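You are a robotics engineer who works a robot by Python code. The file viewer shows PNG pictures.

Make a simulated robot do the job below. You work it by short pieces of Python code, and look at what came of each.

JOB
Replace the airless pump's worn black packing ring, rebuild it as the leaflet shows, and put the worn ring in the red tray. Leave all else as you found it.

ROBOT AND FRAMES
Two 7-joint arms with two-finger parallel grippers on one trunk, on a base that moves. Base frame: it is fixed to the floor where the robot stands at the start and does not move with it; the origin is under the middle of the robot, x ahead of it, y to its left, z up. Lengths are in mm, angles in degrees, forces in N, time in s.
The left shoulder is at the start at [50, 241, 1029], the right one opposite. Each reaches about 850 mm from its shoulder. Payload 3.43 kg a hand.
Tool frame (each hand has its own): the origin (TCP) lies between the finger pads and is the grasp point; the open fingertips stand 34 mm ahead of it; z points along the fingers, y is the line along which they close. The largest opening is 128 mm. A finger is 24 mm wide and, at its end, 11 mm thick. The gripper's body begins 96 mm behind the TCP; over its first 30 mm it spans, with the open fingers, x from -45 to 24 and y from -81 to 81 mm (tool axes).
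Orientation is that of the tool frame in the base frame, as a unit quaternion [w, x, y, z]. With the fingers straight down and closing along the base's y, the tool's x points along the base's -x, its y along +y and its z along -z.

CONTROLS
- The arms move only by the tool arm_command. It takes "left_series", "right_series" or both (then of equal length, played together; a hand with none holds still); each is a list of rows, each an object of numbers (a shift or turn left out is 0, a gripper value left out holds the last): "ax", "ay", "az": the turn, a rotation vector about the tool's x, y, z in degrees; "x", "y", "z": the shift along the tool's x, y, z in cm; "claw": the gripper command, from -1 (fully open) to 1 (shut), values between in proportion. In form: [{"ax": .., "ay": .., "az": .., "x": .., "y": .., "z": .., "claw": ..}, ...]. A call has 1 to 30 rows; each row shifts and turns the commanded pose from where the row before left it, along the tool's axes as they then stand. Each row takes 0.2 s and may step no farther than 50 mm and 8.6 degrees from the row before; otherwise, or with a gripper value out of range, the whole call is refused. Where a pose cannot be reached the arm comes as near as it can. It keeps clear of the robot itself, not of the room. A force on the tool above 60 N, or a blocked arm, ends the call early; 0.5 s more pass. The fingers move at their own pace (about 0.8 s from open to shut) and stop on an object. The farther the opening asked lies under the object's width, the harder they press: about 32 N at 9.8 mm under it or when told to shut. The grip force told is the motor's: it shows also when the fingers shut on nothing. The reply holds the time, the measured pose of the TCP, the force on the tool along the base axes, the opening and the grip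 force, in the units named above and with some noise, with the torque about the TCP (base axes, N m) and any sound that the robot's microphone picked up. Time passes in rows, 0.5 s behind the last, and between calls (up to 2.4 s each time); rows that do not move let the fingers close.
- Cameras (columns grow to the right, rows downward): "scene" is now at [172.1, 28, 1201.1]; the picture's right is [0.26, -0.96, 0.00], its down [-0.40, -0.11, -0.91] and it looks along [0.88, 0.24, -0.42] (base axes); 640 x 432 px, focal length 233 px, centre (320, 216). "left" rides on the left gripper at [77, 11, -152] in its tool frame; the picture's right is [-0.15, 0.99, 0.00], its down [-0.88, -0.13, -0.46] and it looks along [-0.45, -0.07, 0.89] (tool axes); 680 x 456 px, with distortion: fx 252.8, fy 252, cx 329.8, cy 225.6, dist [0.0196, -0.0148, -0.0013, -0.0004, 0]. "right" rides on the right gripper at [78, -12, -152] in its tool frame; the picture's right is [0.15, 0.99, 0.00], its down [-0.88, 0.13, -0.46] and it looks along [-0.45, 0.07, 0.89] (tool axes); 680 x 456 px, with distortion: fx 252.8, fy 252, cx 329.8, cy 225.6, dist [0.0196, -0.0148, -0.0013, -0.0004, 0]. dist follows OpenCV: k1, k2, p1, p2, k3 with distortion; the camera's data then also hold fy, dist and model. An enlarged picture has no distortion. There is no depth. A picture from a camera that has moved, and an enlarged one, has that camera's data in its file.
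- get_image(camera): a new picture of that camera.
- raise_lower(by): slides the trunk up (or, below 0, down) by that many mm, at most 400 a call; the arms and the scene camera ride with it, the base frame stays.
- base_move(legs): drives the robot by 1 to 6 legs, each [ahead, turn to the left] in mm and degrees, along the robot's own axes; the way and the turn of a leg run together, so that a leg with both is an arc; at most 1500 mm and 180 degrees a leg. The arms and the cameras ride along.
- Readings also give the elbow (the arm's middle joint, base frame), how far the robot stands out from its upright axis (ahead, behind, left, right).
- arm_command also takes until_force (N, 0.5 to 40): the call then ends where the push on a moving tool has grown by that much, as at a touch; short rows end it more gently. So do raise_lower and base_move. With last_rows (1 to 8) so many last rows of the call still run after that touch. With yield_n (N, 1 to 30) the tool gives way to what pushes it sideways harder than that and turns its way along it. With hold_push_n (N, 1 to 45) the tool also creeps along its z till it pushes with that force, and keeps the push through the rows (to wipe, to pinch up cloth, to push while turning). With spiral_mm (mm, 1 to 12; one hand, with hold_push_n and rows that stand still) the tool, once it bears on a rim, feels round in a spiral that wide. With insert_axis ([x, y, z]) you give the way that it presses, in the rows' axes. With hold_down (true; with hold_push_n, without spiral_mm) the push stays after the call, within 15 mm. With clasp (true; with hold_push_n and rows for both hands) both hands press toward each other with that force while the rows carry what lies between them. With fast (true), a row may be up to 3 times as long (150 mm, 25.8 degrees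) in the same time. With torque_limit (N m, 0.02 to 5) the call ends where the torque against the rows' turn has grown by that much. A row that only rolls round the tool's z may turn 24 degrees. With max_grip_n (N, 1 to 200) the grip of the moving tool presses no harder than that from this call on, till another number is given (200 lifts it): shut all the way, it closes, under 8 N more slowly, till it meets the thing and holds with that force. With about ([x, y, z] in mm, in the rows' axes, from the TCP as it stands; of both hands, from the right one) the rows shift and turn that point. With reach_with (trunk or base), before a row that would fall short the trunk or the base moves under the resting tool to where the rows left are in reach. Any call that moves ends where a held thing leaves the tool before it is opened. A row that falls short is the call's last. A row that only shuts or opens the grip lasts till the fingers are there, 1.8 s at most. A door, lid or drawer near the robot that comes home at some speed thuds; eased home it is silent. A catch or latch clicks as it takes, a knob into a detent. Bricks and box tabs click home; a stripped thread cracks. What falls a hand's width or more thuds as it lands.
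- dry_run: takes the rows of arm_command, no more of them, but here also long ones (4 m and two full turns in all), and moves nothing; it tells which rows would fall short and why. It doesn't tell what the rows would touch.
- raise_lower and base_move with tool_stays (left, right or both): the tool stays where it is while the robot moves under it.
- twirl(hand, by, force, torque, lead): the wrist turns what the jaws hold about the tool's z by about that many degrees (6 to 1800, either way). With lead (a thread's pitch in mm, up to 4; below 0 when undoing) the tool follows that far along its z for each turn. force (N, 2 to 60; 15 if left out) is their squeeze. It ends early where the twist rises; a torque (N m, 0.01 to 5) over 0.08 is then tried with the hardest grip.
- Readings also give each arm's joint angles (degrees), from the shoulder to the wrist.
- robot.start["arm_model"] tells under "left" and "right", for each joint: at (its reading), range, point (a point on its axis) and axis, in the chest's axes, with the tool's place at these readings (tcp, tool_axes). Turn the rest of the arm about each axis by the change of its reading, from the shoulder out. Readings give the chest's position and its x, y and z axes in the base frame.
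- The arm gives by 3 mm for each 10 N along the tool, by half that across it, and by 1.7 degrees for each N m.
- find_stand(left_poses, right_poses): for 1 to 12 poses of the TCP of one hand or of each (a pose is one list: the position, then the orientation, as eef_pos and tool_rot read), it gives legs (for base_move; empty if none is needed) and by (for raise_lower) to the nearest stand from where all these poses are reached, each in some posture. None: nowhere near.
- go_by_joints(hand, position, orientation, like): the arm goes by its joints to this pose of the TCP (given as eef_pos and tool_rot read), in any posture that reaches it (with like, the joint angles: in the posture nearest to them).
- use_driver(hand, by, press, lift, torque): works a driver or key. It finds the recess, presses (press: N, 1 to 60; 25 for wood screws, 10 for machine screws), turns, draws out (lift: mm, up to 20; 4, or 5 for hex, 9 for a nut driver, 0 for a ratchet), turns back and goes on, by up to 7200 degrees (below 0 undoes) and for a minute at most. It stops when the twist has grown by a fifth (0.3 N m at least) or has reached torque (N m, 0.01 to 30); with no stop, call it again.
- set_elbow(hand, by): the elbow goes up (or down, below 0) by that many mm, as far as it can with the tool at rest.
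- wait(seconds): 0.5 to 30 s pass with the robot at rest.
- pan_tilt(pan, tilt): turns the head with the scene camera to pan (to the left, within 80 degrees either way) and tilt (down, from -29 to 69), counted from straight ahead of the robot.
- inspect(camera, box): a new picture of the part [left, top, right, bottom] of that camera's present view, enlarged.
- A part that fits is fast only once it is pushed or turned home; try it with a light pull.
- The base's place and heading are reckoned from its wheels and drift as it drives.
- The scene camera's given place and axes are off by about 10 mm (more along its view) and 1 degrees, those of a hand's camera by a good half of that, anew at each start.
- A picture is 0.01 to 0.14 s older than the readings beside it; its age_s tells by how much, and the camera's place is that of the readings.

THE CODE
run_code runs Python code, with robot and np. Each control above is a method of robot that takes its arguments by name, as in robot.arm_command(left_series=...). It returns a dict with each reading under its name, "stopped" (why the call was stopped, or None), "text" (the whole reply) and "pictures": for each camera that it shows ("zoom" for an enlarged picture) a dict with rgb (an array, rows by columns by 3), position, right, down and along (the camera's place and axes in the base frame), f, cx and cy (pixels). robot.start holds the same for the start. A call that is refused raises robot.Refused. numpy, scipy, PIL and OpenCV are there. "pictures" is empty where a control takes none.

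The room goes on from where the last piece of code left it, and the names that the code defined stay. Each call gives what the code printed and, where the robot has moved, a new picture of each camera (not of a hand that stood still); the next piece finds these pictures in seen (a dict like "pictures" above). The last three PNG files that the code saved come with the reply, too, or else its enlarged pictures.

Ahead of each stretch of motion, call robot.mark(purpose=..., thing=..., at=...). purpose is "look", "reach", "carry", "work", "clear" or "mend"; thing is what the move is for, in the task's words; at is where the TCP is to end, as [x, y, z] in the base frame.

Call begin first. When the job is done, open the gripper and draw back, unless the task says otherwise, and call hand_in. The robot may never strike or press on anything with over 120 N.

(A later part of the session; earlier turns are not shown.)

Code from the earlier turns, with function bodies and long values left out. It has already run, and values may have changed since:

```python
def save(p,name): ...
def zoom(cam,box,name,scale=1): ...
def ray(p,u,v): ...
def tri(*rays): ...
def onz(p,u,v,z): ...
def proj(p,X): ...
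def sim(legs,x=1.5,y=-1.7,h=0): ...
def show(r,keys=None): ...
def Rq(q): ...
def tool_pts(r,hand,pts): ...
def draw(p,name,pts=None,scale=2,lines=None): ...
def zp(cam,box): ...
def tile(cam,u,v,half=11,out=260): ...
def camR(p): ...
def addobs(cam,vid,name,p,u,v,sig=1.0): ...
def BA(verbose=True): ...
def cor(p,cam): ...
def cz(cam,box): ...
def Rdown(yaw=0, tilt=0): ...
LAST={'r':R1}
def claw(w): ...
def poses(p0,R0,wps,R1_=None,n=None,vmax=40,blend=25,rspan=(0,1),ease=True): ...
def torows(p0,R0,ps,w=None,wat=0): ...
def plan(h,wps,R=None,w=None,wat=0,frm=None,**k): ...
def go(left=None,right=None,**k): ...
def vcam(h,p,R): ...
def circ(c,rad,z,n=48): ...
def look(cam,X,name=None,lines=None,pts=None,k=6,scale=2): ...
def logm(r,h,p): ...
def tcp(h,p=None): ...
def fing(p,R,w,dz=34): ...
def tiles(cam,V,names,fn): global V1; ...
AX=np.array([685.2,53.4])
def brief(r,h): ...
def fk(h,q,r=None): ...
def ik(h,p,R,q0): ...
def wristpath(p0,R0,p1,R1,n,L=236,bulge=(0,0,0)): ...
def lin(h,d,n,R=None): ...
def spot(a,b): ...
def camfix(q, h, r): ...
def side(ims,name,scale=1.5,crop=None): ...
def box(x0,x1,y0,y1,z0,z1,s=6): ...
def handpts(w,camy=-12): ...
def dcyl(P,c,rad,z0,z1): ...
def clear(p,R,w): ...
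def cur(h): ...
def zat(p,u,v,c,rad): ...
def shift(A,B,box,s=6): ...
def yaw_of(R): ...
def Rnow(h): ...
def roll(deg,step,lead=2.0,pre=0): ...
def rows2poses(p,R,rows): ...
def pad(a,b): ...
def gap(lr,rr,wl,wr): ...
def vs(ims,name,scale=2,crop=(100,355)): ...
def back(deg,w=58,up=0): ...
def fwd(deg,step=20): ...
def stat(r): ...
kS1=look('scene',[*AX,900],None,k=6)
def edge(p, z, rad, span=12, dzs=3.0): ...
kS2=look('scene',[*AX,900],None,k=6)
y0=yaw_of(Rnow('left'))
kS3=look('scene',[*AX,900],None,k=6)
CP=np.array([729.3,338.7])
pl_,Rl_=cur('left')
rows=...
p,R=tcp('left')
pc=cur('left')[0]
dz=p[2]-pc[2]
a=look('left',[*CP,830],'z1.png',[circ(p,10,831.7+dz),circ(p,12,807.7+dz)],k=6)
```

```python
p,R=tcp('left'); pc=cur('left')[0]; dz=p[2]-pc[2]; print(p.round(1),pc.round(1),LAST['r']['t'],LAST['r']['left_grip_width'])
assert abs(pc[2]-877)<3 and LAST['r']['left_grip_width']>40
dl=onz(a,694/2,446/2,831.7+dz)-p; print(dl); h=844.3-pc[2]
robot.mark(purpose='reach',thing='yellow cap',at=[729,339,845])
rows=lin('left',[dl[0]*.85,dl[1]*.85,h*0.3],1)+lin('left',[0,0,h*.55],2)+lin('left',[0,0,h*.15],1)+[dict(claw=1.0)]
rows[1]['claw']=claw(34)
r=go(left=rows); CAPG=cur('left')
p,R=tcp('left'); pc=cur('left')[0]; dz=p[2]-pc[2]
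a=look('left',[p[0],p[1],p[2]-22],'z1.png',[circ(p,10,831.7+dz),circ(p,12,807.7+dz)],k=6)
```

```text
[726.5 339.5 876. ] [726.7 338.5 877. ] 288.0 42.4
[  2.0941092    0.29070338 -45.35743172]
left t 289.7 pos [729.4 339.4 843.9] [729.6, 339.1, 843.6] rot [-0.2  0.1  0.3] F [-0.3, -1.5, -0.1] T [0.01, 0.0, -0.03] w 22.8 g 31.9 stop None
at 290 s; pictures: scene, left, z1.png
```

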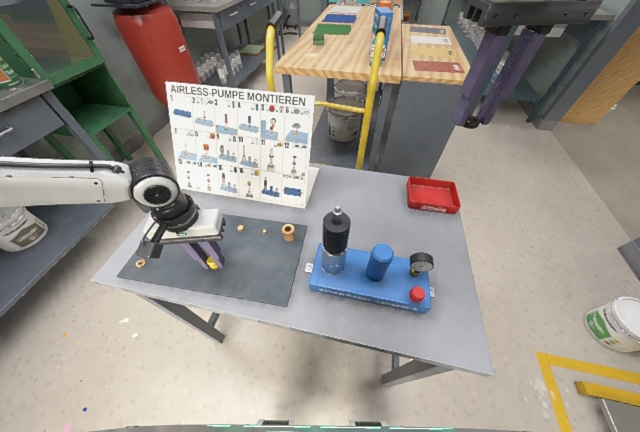

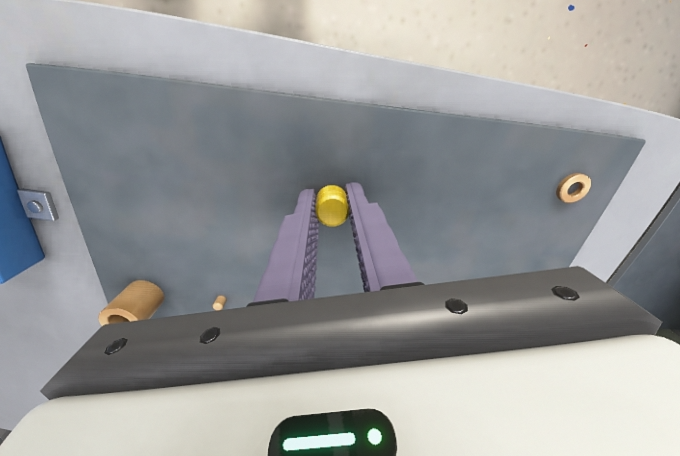

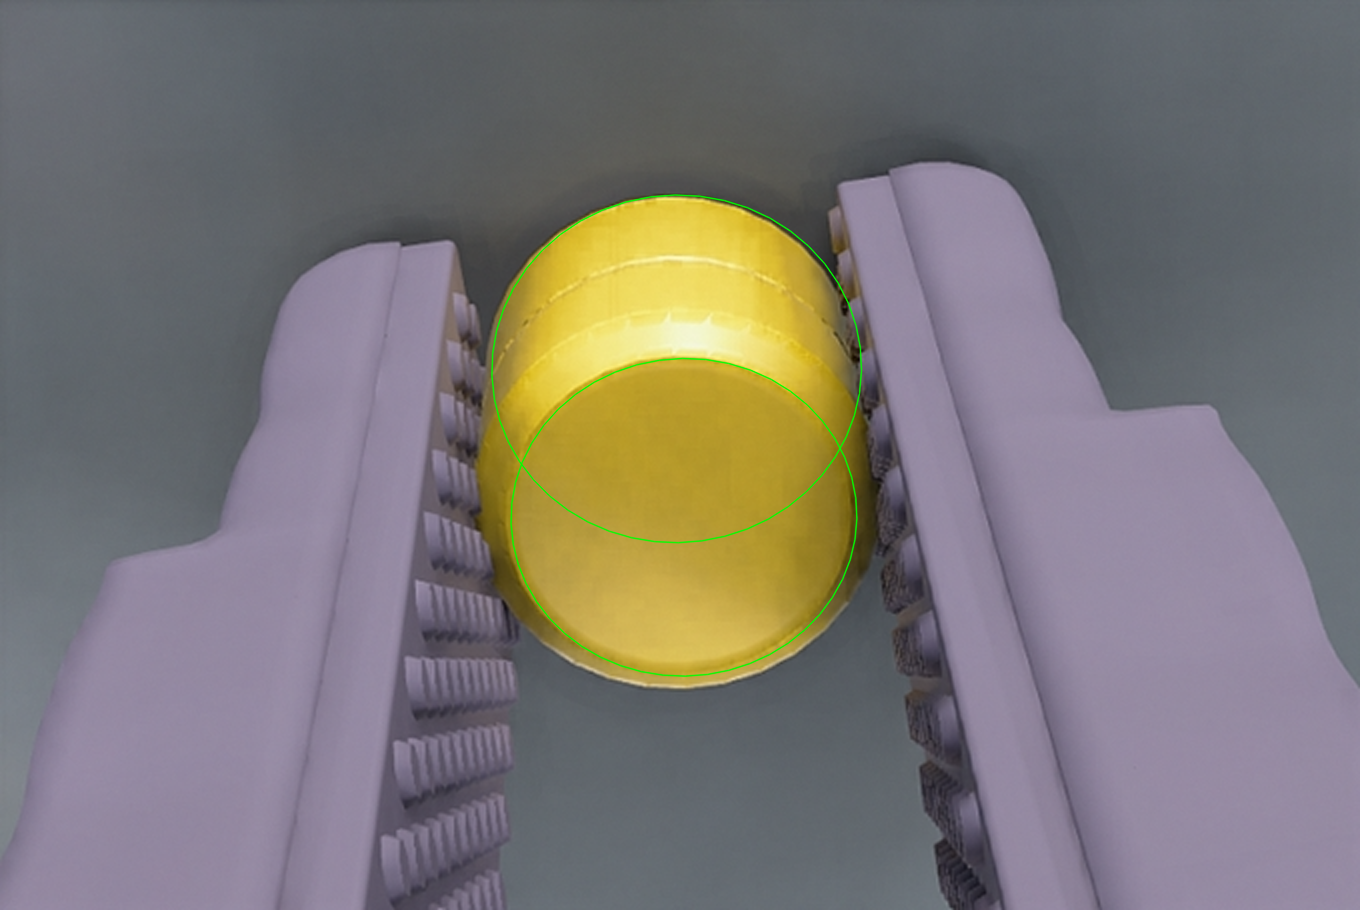

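```python
print(cur('left')); print(cur('right'))
x,y,z=cur('left')[0]
rows=plan('left',[[x,y,1125],[*AX,1125],[*AX,1089]],Rdown(0),blend=[110,28])
print(len(rows))
P=rows2poses('left',rows) if rows2poses.__code__.co_argcount==2 else None
print([np.round(p[0],0) for p in P] if P is not None else None)
print(robot.dry_run(left_series=rows)['text'])
```

```text
(array([729.56665915, 339.15391929, 843.66516301]), Rotation.from_matrix(array([[-0.99998828, -0.00469561, -0.00117844],
                            [-0.00469206,  0.9999845 , -0.0029969 ],
                            [ 0.0011925 , -0.00299133, -0.99999481]])))
(array([ 776.2003447 , -170.02378257, 1161.68393841]), Rotation.from_matrix(array([[-9.99995664e-01,  5.08442953e-04,  2.90061944e-03],
                            [ 4.90423288e-04,  9.99980599e-01, -6.20968310e-03],
                            [-2.90372043e-03, -6.20823364e-03, -9.99976513e-01]])))
16
None
every row is in reach
at 290 s; pictures: scene
```

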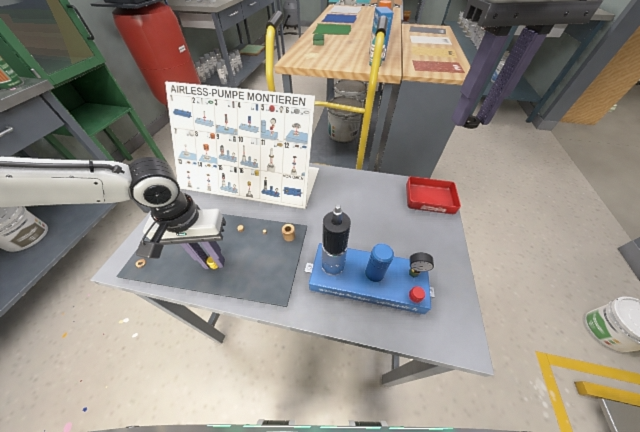

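```python
from PIL import Image
a=robot.inspect(camera='scene',box=[160,80,320,210])['pictures']['zoom']
Image.fromarray(a['rgb']).resize((a['rgb'].shape[1]*2,a['rgb'].shape[0]*2),Image.LANCZOS).save('z1.png')
b=look('scene',[*AX,1010],'z2.png',[circ(AX,5,1046.5),circ(AX,11,1034)],k=6)
print(gap(rows,[dict()]*len(rows),23,31))
```

```text
[405, 397, 389, 372, 358, 347, 330, 302, 266, 227, 188, 149, 110, 73, 61, 63]
at 290 s; pictures: z1.png, z2.png
```

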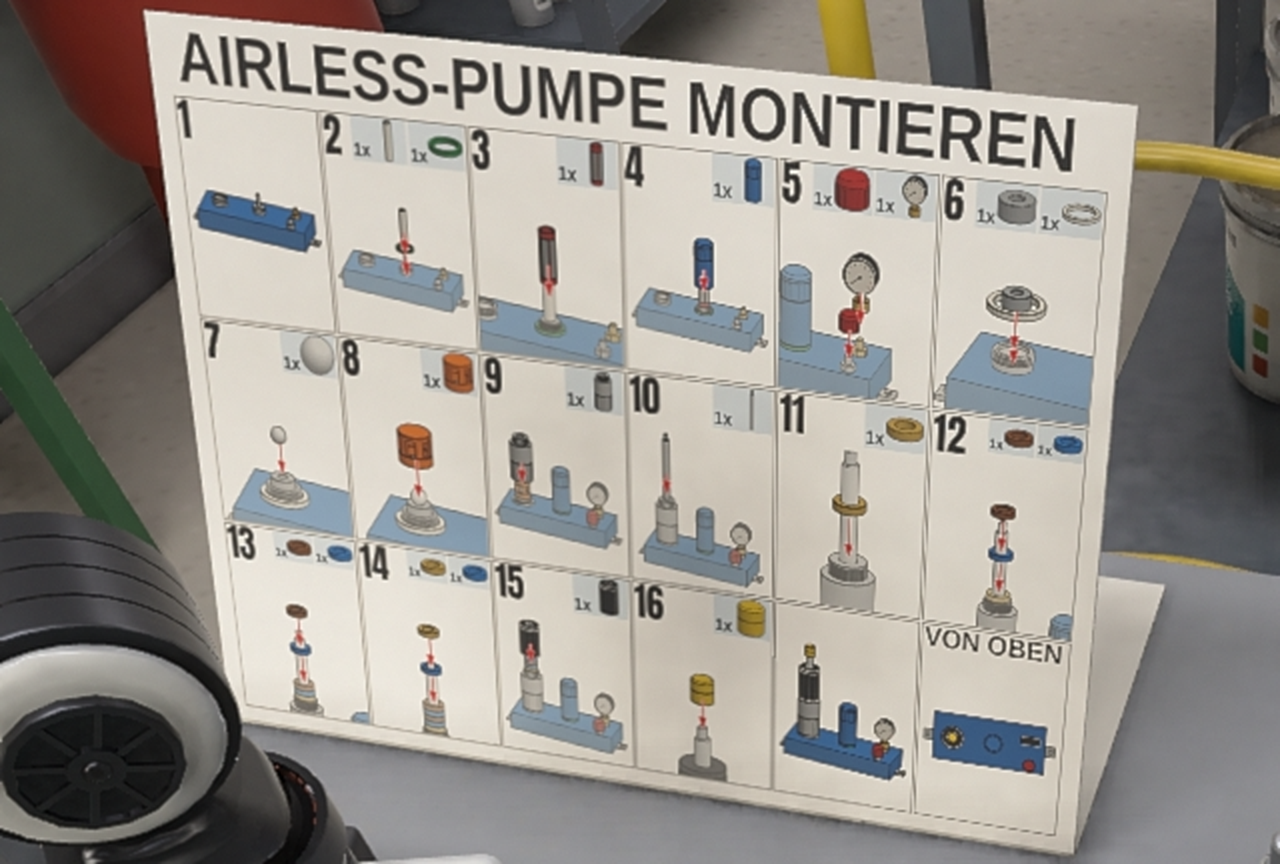

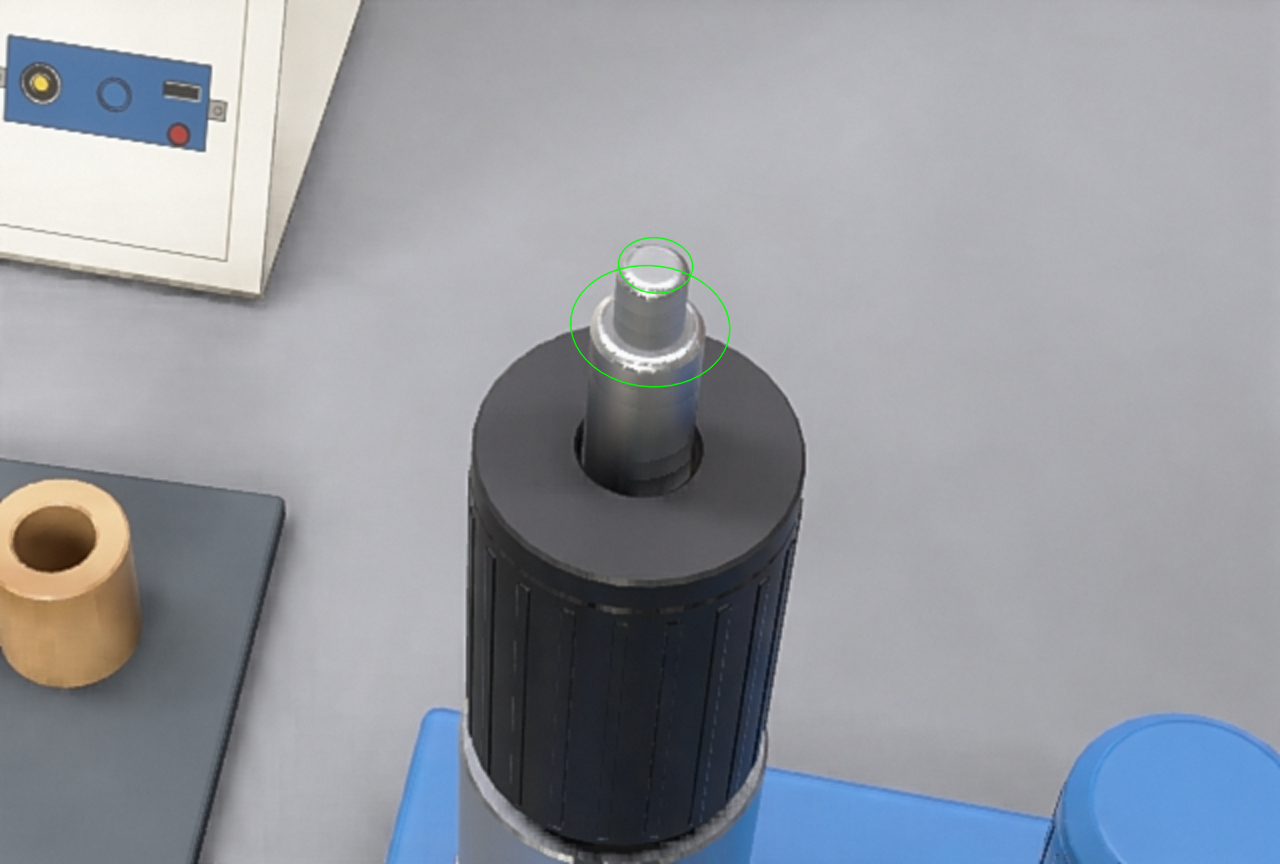

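```python
robot.mark(purpose='carry',thing='yellow cap',at=[AX[0],AX[1],1071])
r=go(left=rows)
p,R=tcp('left'); pc=cur('left')[0]; dz=p[2]-pc[2]
print(p,pc,R.as_matrix().round(4))
zb=pc[2]-36
a=look('left',[p[0],p[1],zb+dz],'z1.png',[circ(p,12,zb+dz),circ(p,5,1046.5+dz),circ(p,8,1034+dz),circ(p,25,1005.7+dz)],k=6)
b=look('scene',[*AX,1045],'z2.png',[circ(AX,5,1046.5),circ(AX,12,zb)],k=6)
c=look('right',[*AX,1045],'z3.png',[circ(AX,5,1046.5),circ(AX,12,zb)],k=6)
```

```text
left t 293.4 pos [ 683.5   54.4 1089. ] [683.8, 53.7, 1089.1] rot [ 0.  -0.  -0.2] F [0.0, 1.0, 0.2] T [0.02, 0.02, 0.03] w 22.8 g 31.9 stop None
[ 683.47186452   54.41364341 1089.00687809] [ 683.7343729    53.84272868 1089.08137562] [[-1.0e+00  4.1e-03  4.0e-04]
 [ 4.1e-03  1.0e+00  5.0e-04]
 [-4.0e-04  5.0e-04 -1.0e+00]]
at 293 s; pictures: scene, left, z1.png, z2.png, z3.png
```

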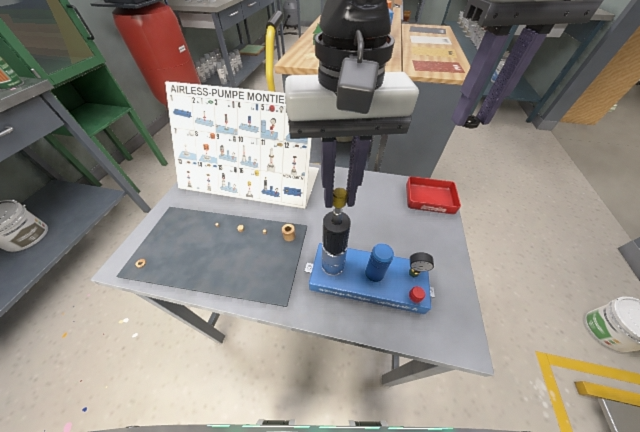

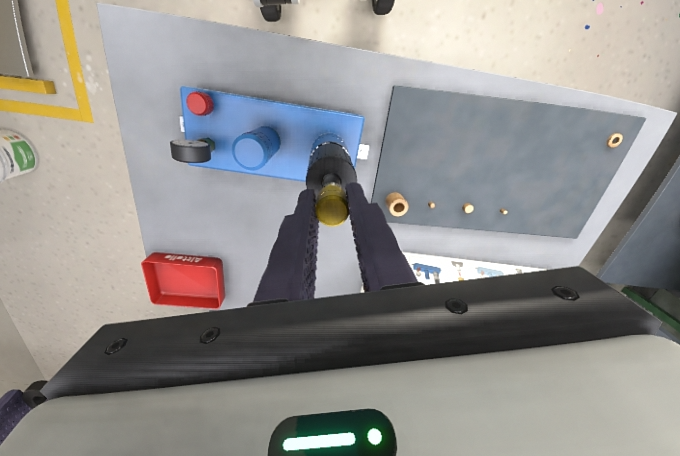

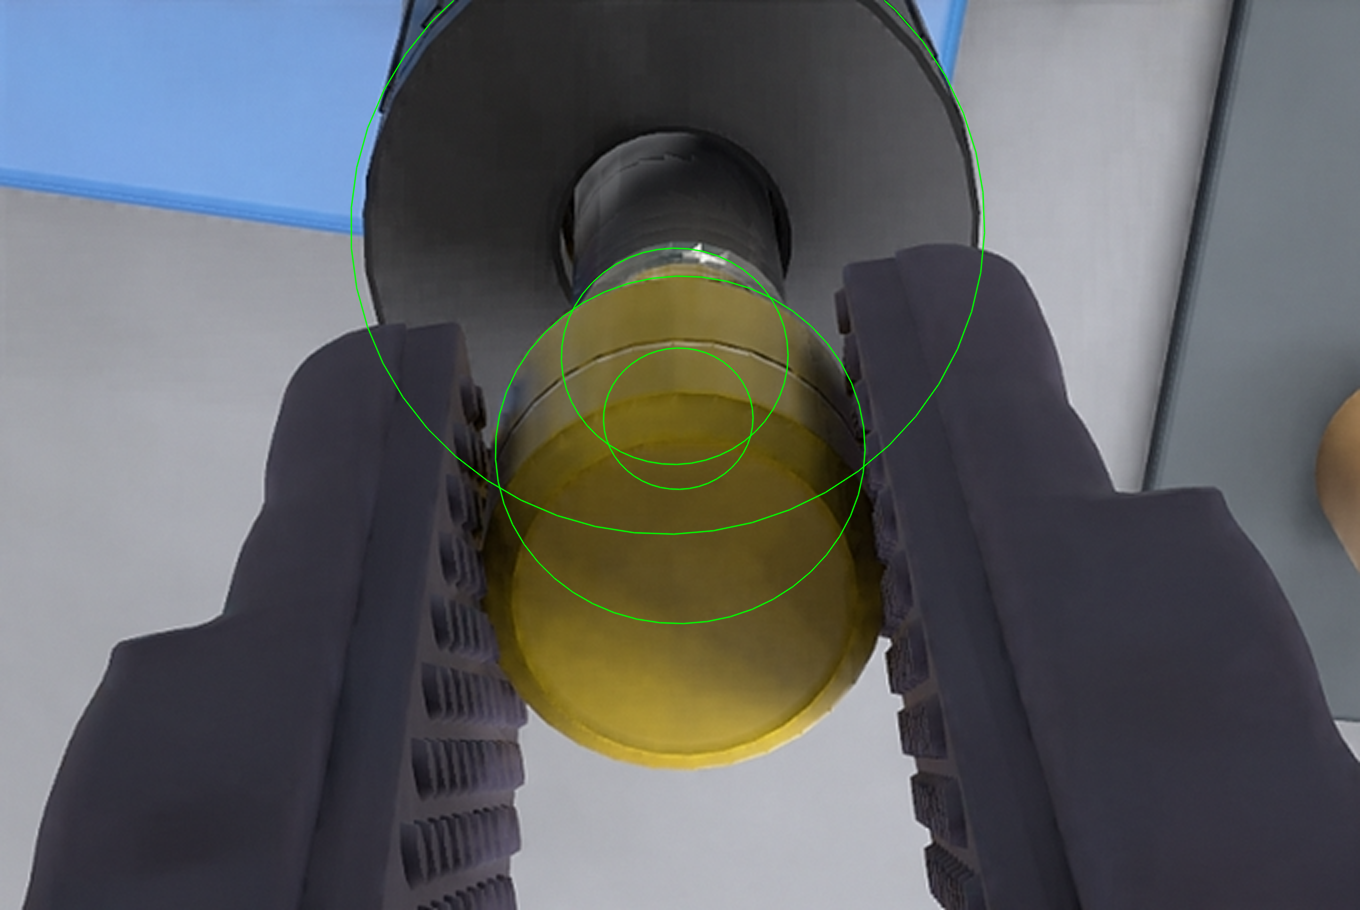

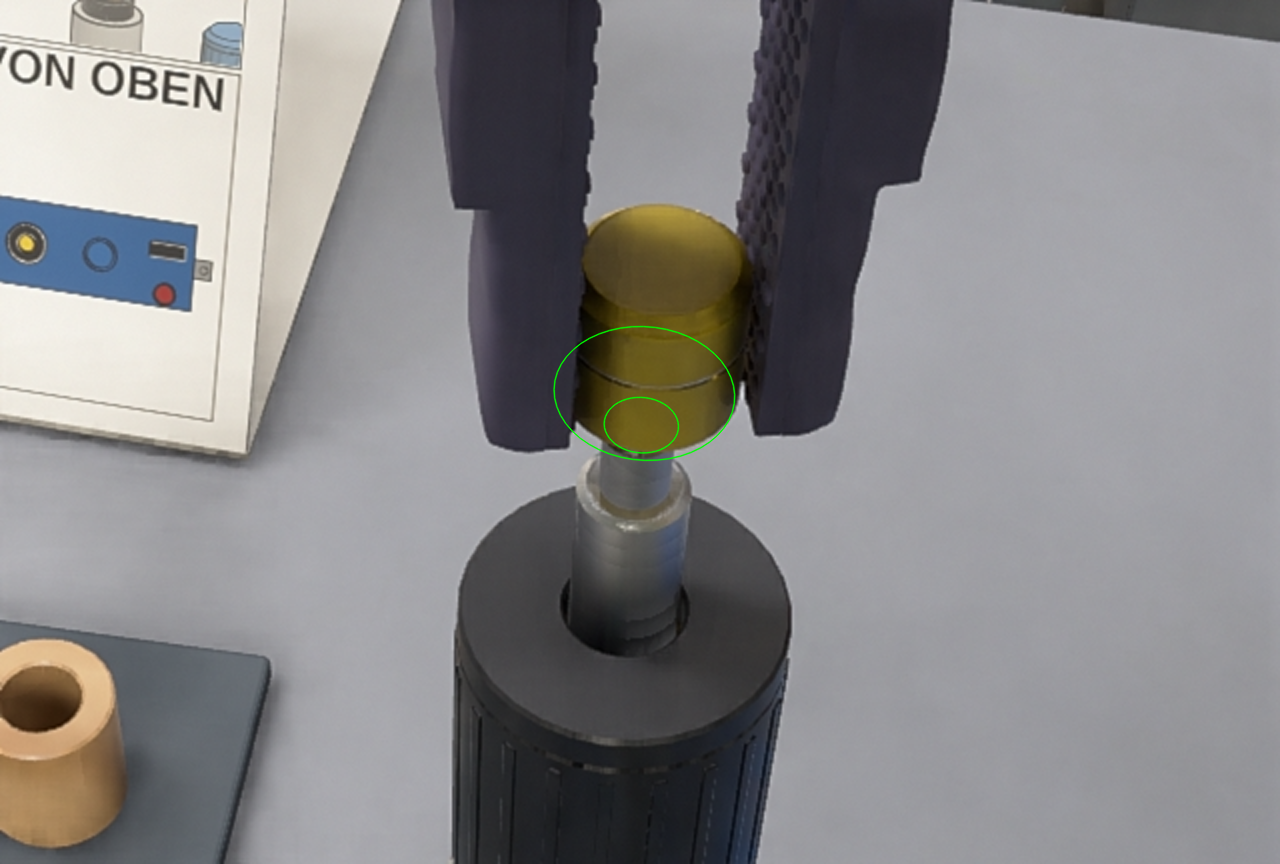

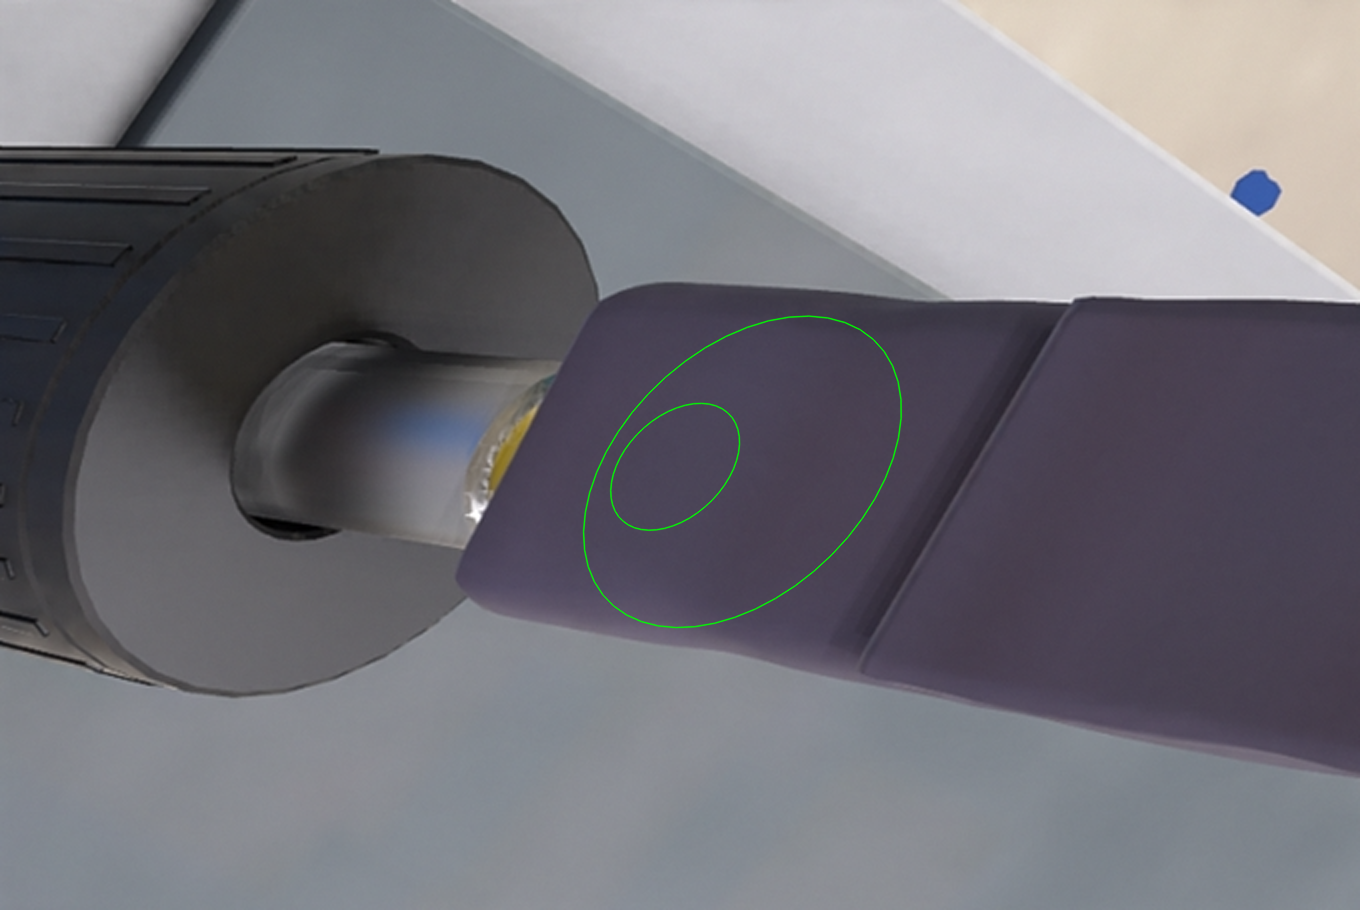

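```python
from scipy.optimize import least_squares
def fitc(pic,pts,z,r=None):
    X=np.array([onz(pic,u/2,v/2,z)[:2] for u,v in pts])
    f=(lambda q: np.linalg.norm(X-q[:2],axis=1)-(q[2] if r is None else r))
    s=least_squares(f,[*X.mean(0),10]); return s.x.round(2),np.abs(s.fun).max().round(2)
print('p',p[:2])
print('L nut top',fitc(a,[(365,215),(980,215),(385,110),(958,108),(447,0),(884,0),(378,315)],1005.7+dz))
print('L nut hole',fitc(a,[(555,235),(791,230),(673,128),(590,160),(757,158),(566,290)],1005.7+dz))
print('L cap top',fitc(a,[(512,595),(852,595),(685,757),(682,443),(560,705),(808,705)],zb+24+dz))
print('L cap rim',fitc(a,[(685,769),(682,393),(530,700),(838,700),(882,630)],zb+22.5+dz))
print('S nut top',fitc(b,[(458,610),(791,612),(625,742),(572,488),(700,498),(500,705),(748,708)],1005.7))
print('S cap top',fitc(b,[(584,262),(742,265),(662,206),(663,317)],zb+24))
print('S pos',b['position'])
a2=look('left',[p[0],p[1],1005.7+dz],'z1.png',[circ(p,24.3,1005.7+dz),circ(p,9.2,1005.7+dz),circ(p,8,1033+dz)],k=6)
```

```text
p [683.47186452  54.41364341]
L nut top (array([682.46,  54.78,  24.22]), np.float64(0.43))
L nut hole (array([683.89,  54.84,   9.38]), np.float64(0.09))
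L cap top (array([683.54,  54.08,   9.83]), np.float64(0.18))
L cap rim (array([683.07,  54.35,  11.85]), np.float64(0.12))
S nut top (array([685.31,  53.5 ,  24.41]), np.float64(0.8))
S cap top (array([685.63,  52.34,   9.91]), np.float64(0.07))
S pos [ 438.64284102  104.96724529 1329.14869022]
at 293 s; pictures: z1.png
```

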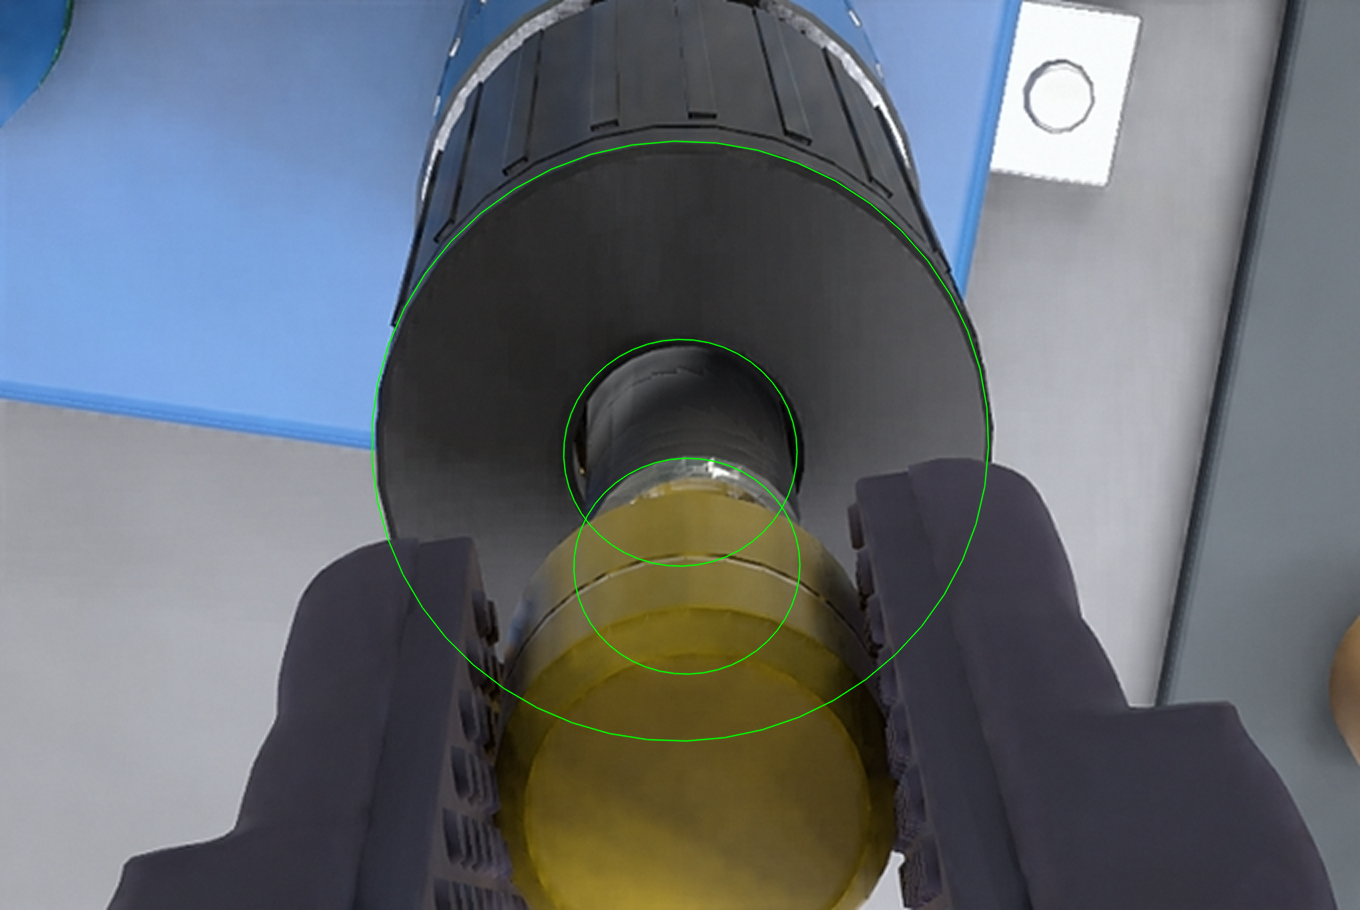

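```python
robot.mark(purpose='work',thing='yellow cap',at=[AX[0],AX[1],1070.5])
rows=lin('left',[0.2,0.9,-4],1)+lin('left',[0,0,-18],7)
r=go(left=rows,until_force=12)
print(r['text'])
p,R=tcp('left'); pc=cur('left')[0]; zb=pc[2]-36
b=look('scene',[*AX,1045],'z2.png',[circ(AX,10,1058.3)],k=6)
```

```text
left t 295.7 pos [ 685.2   54.7 1072.1] [685.1, 53.7, 1071.1] rot [ 0.2  0.  -0.3] F [0.0, -0.5, -2.6] T [0.04, -0.04, 0.0] w 22.8 g 32.5 stop stopped in row 8 (left hand): the force on the tool changed by as much as was asked; the commanded pose now lies on the row's line, as far along as the tool got
    ['heard: snap', "stopped in row 8 (left hand): the force on the tool changed by as much as was asked; the commanded pose now lies on the row's line, as far along as the tool got"]
t: 295.7
left_eef_pos: [685.1, 53.7, 1071.1]
left_tool_rot: [0.0, 0.002, 1.0, 0.001]
left_wrist_force: [0.0, -0.5, -2.6]
left_ft_torque: [0.04, -0.04, 0.0]
left_grip_width: 22.8
left_grasp_force: 32.5
left_joint angles: [115.7, 8.1, -103.2, 91.9, 115.5, -81.0, 84.0]
left_elbow: [640.0, 347.2, 1346.1]
right_eef_pos: [776.2, -170.2, 1161.6]
right_tool_rot: [0.0, 0.0, 1.0, -0.003]
right_wrist_force: [-0.7, -0.1, 0.5]
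right_ft_torque: [-0.01, 0.0, 0.04]
right_grip_width: 30.9
right_grasp_force: 32.1
right_joint angles: [123.4, 35.4, -110.1, 77.2, -64.4, 96.5, -147.2]
right_elbow: [515.5, -316.9, 1354.7]
left joints allow a turn about the tool's z of: [260.0, -110.0]
trunk travel left (down, up): [-388.0, 13.0]
robot x, y, heading: [284.0, 112.9, -5.6]
stands out: [566.0, 280.0, 322.0, 477.0]
chest position: [282.9, 116.6, 1217.5]
chest axes: [[0.9952, -0.0977, 0.0], [0.0977, 0.9952, 0.0], [0.0, 0.0, 1.0]]
head pan, tilt: [0.1, 52.1]
heard: snap
stopped in row 8 (left hand): the force on the tool changed by as much as was asked; the commanded pose now lies on the row's line, as far along as the tool got
at 296 s; pictures: scene, left, z2.png
```

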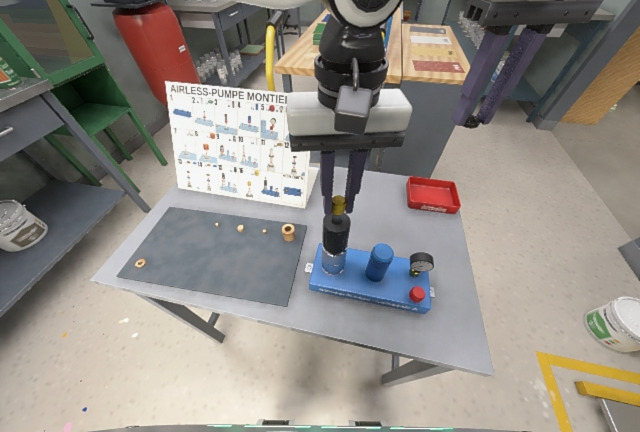

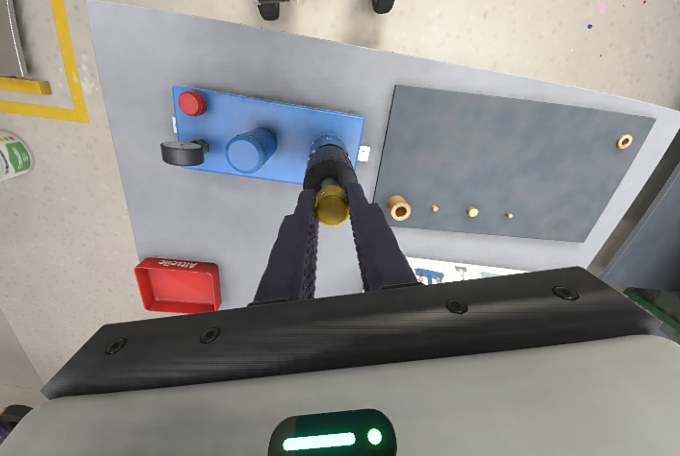

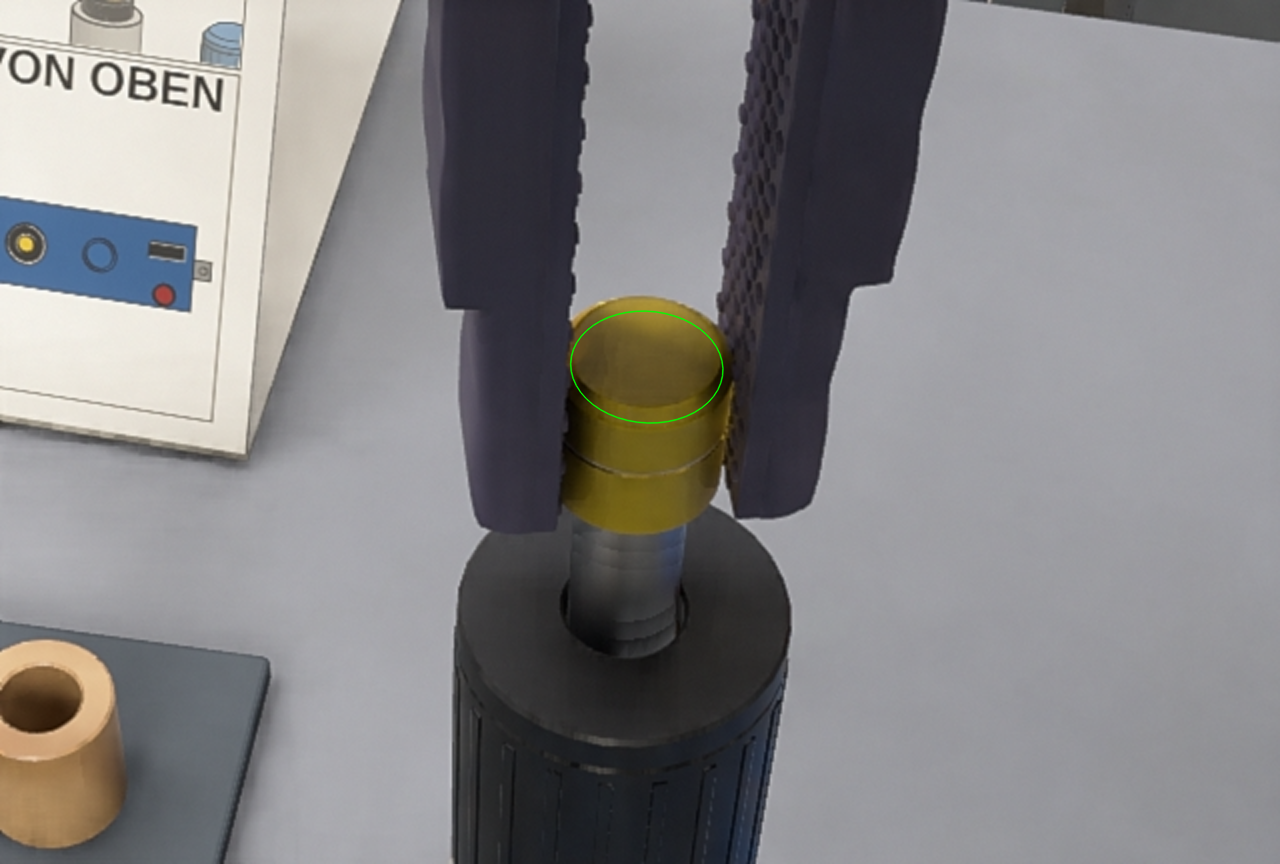

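```python
r=go(left=lin('left',[0,0,-6.5],3)+[{}]*3)
print([l for l in r['text'].split('\n') if 'left_wrist' in l or 'heard' in l or 'mean' in l])
b=look('scene',[*AX,1045],'z2.png',[circ(AX,10,1058.3),circ(AX,24.3,1005.7)],k=6)
```

```text
left t 297.0 pos [ 684.    54.2 1069.9] [684.6, 54.1, 1069.9] rot [-0.1 -0.1 -0.2] F [0.1, -0.1, 7.7] T [0.03, 0.0, -0.02] w 22.8 g 31.6 stop None
['left_wrist_force: [0.1, -0.1, 7.7]', 'left_mean force: [0.05, -0.34, 7.69]', 'right_mean force: [0.26, -0.46, -0.17]']
at 297 s; pictures: scene, z2.png
```

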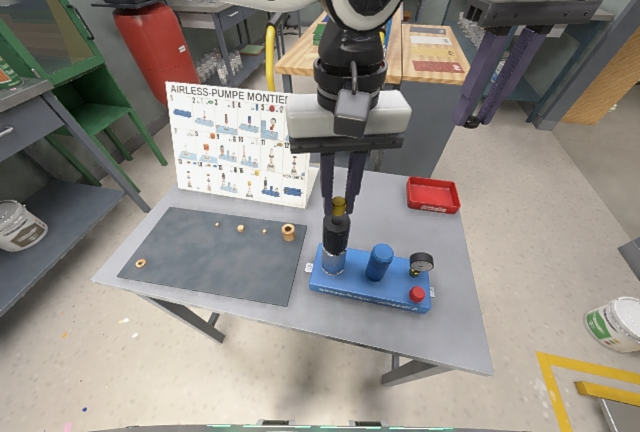

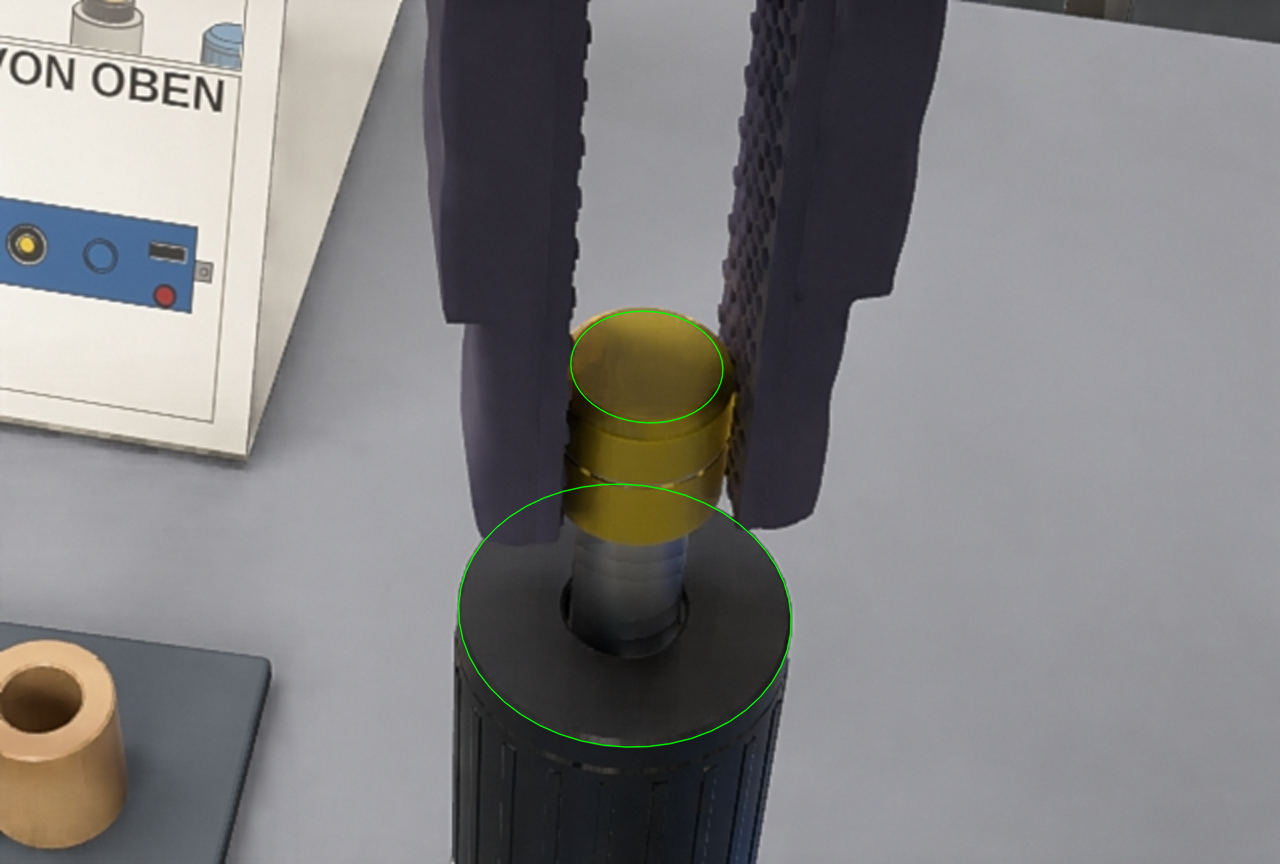

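```python
T=[870,-278,825]
ts=look('scene',T,'z1.png',k=6)
tl=look('left',T,'z2.png',k=5)
tr=look('right',T,'z3.png',k=4)
```

```text
at 297 s; pictures: z1.png, z2.png, z3.png
```

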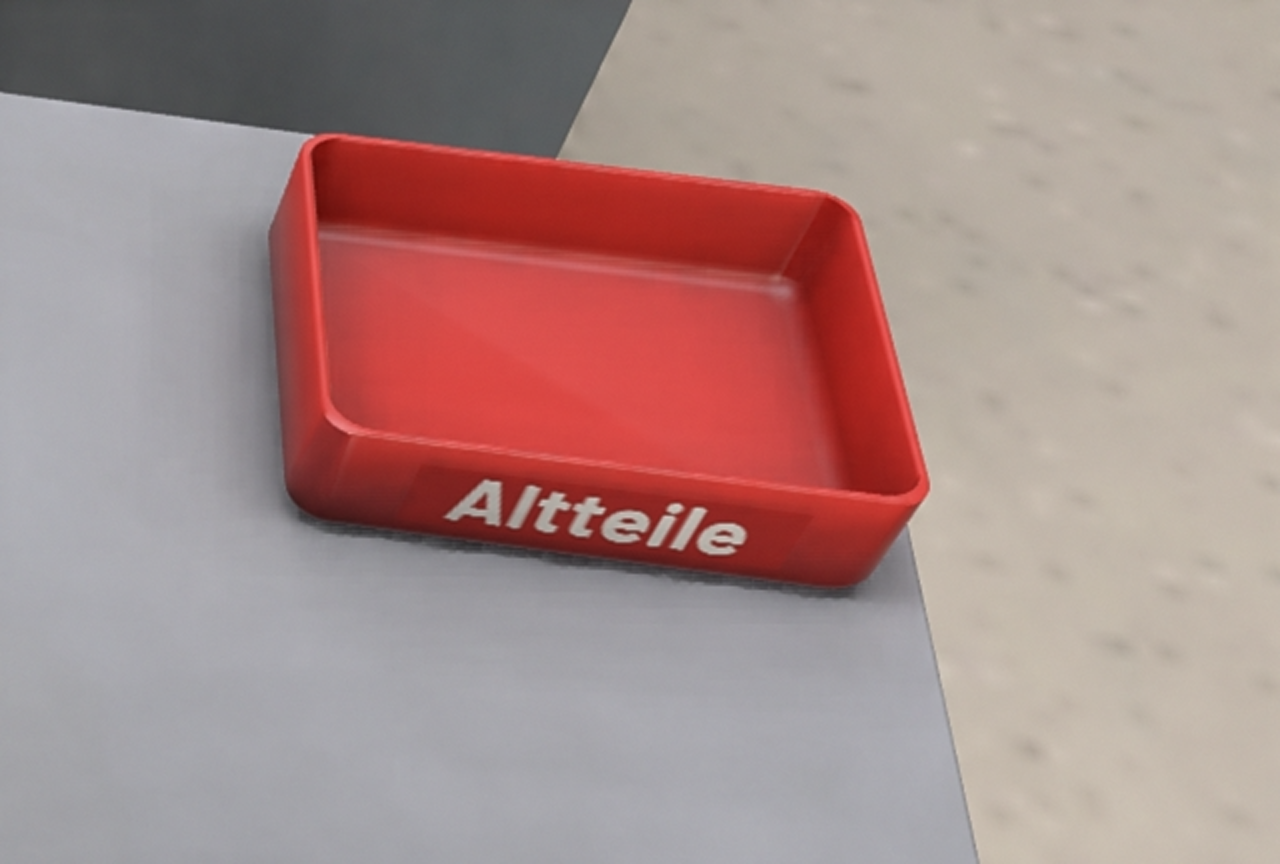

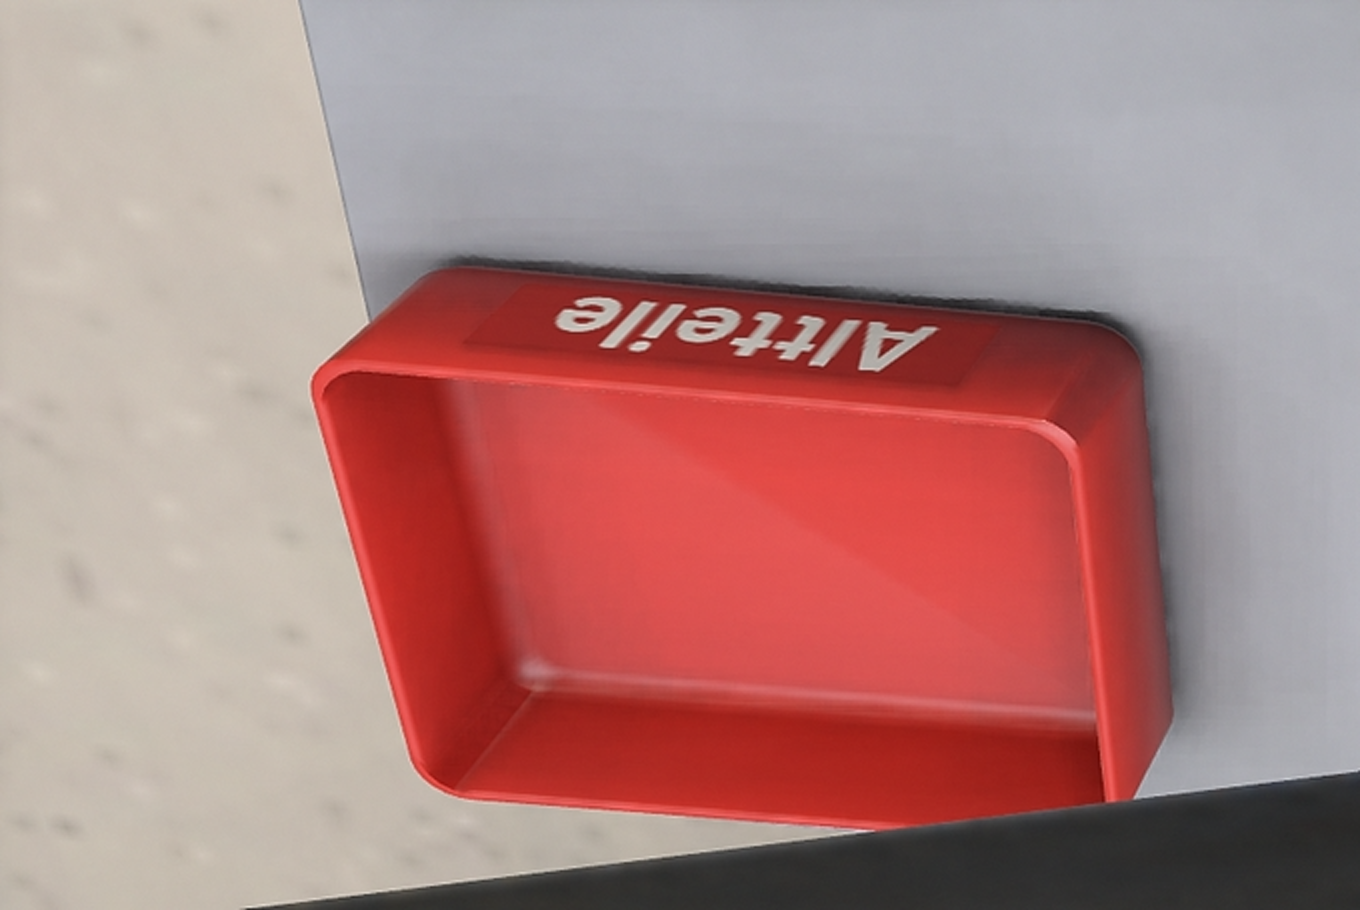

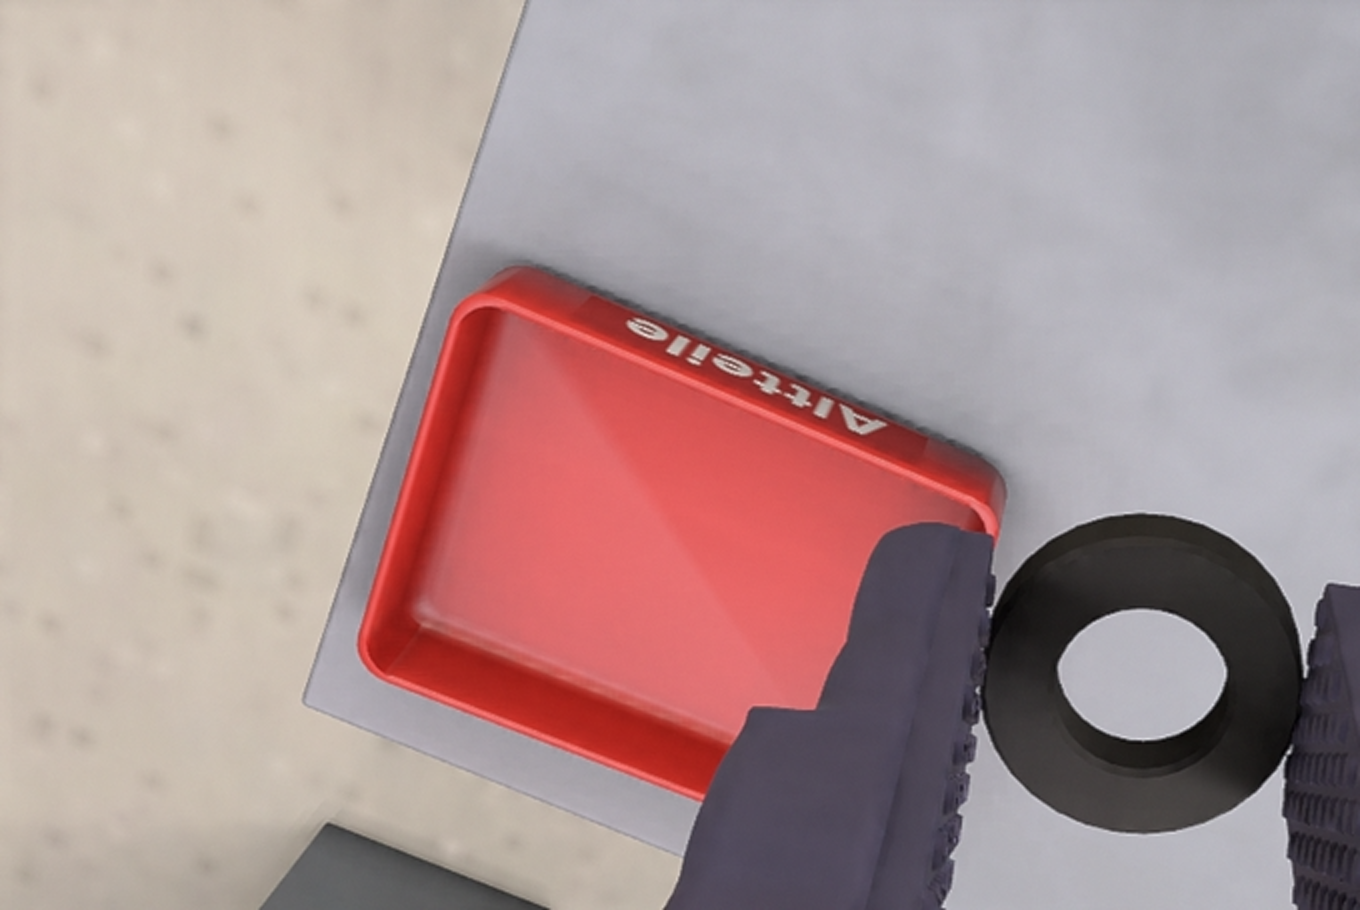

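```python
def tri3(obs):
    A=np.zeros((3,3));bb=np.zeros(3);L=[]
    for pic,(u,v) in obs:
        o=np.array(pic['position']); d=onz(pic,u/2,v/2,800)-o; d/=np.linalg.norm(d)
        M=np.eye(3)-np.outer(d,d); A+=M; bb+=M@o; L.append((M,o))
    X=np.linalg.solve(A,bb); return X.round(1),[round(float(np.linalg.norm(M@(X-o))),1) for M,o in L]
print('near right',tri3([(ts,(917,497)),(tl,(325,378)),(tr,(468,303))]))
print('near left',tri3([(ts,(334,424)),(tl,(1064,430)),(tr,(985,507))]))
print('far right',tri3([(ts,(848,202)),(tl,(430,782)),(tr,(367,664))]))
for z in (836,840,844):
    print(z,[onz(ts,u/2,v/2,z).round(0) for u,v in [(917,497),(334,424),(848,202),(313,140)]])
```

```text
near right (array([ 836.8, -327.3,  834. ]), [0.5, 0.4, 0.2])
near left (array([ 870.7, -199. ,  833.1]), [1.3, 0.9, 1.6])
far right (array([ 933.3, -353.5,  836.3]), [1.2, 0.9, 1.3])
836 [array([ 835., -326.,  836.]), array([ 870., -198.,  836.]), array([ 934., -355.,  836.]), array([ 969., -226.,  836.])]
840 [array([ 832., -322.,  840.]), array([ 866., -195.,  840.]), array([ 930., -352.,  840.]), array([ 965., -224.,  840.])]
844 [array([ 828., -319.,  844.]), array([ 863., -193.,  844.]), array([ 926., -348.,  844.]), array([ 961., -221.,  844.])]
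at 297 s; pictures: none, as the robot has not moved
```

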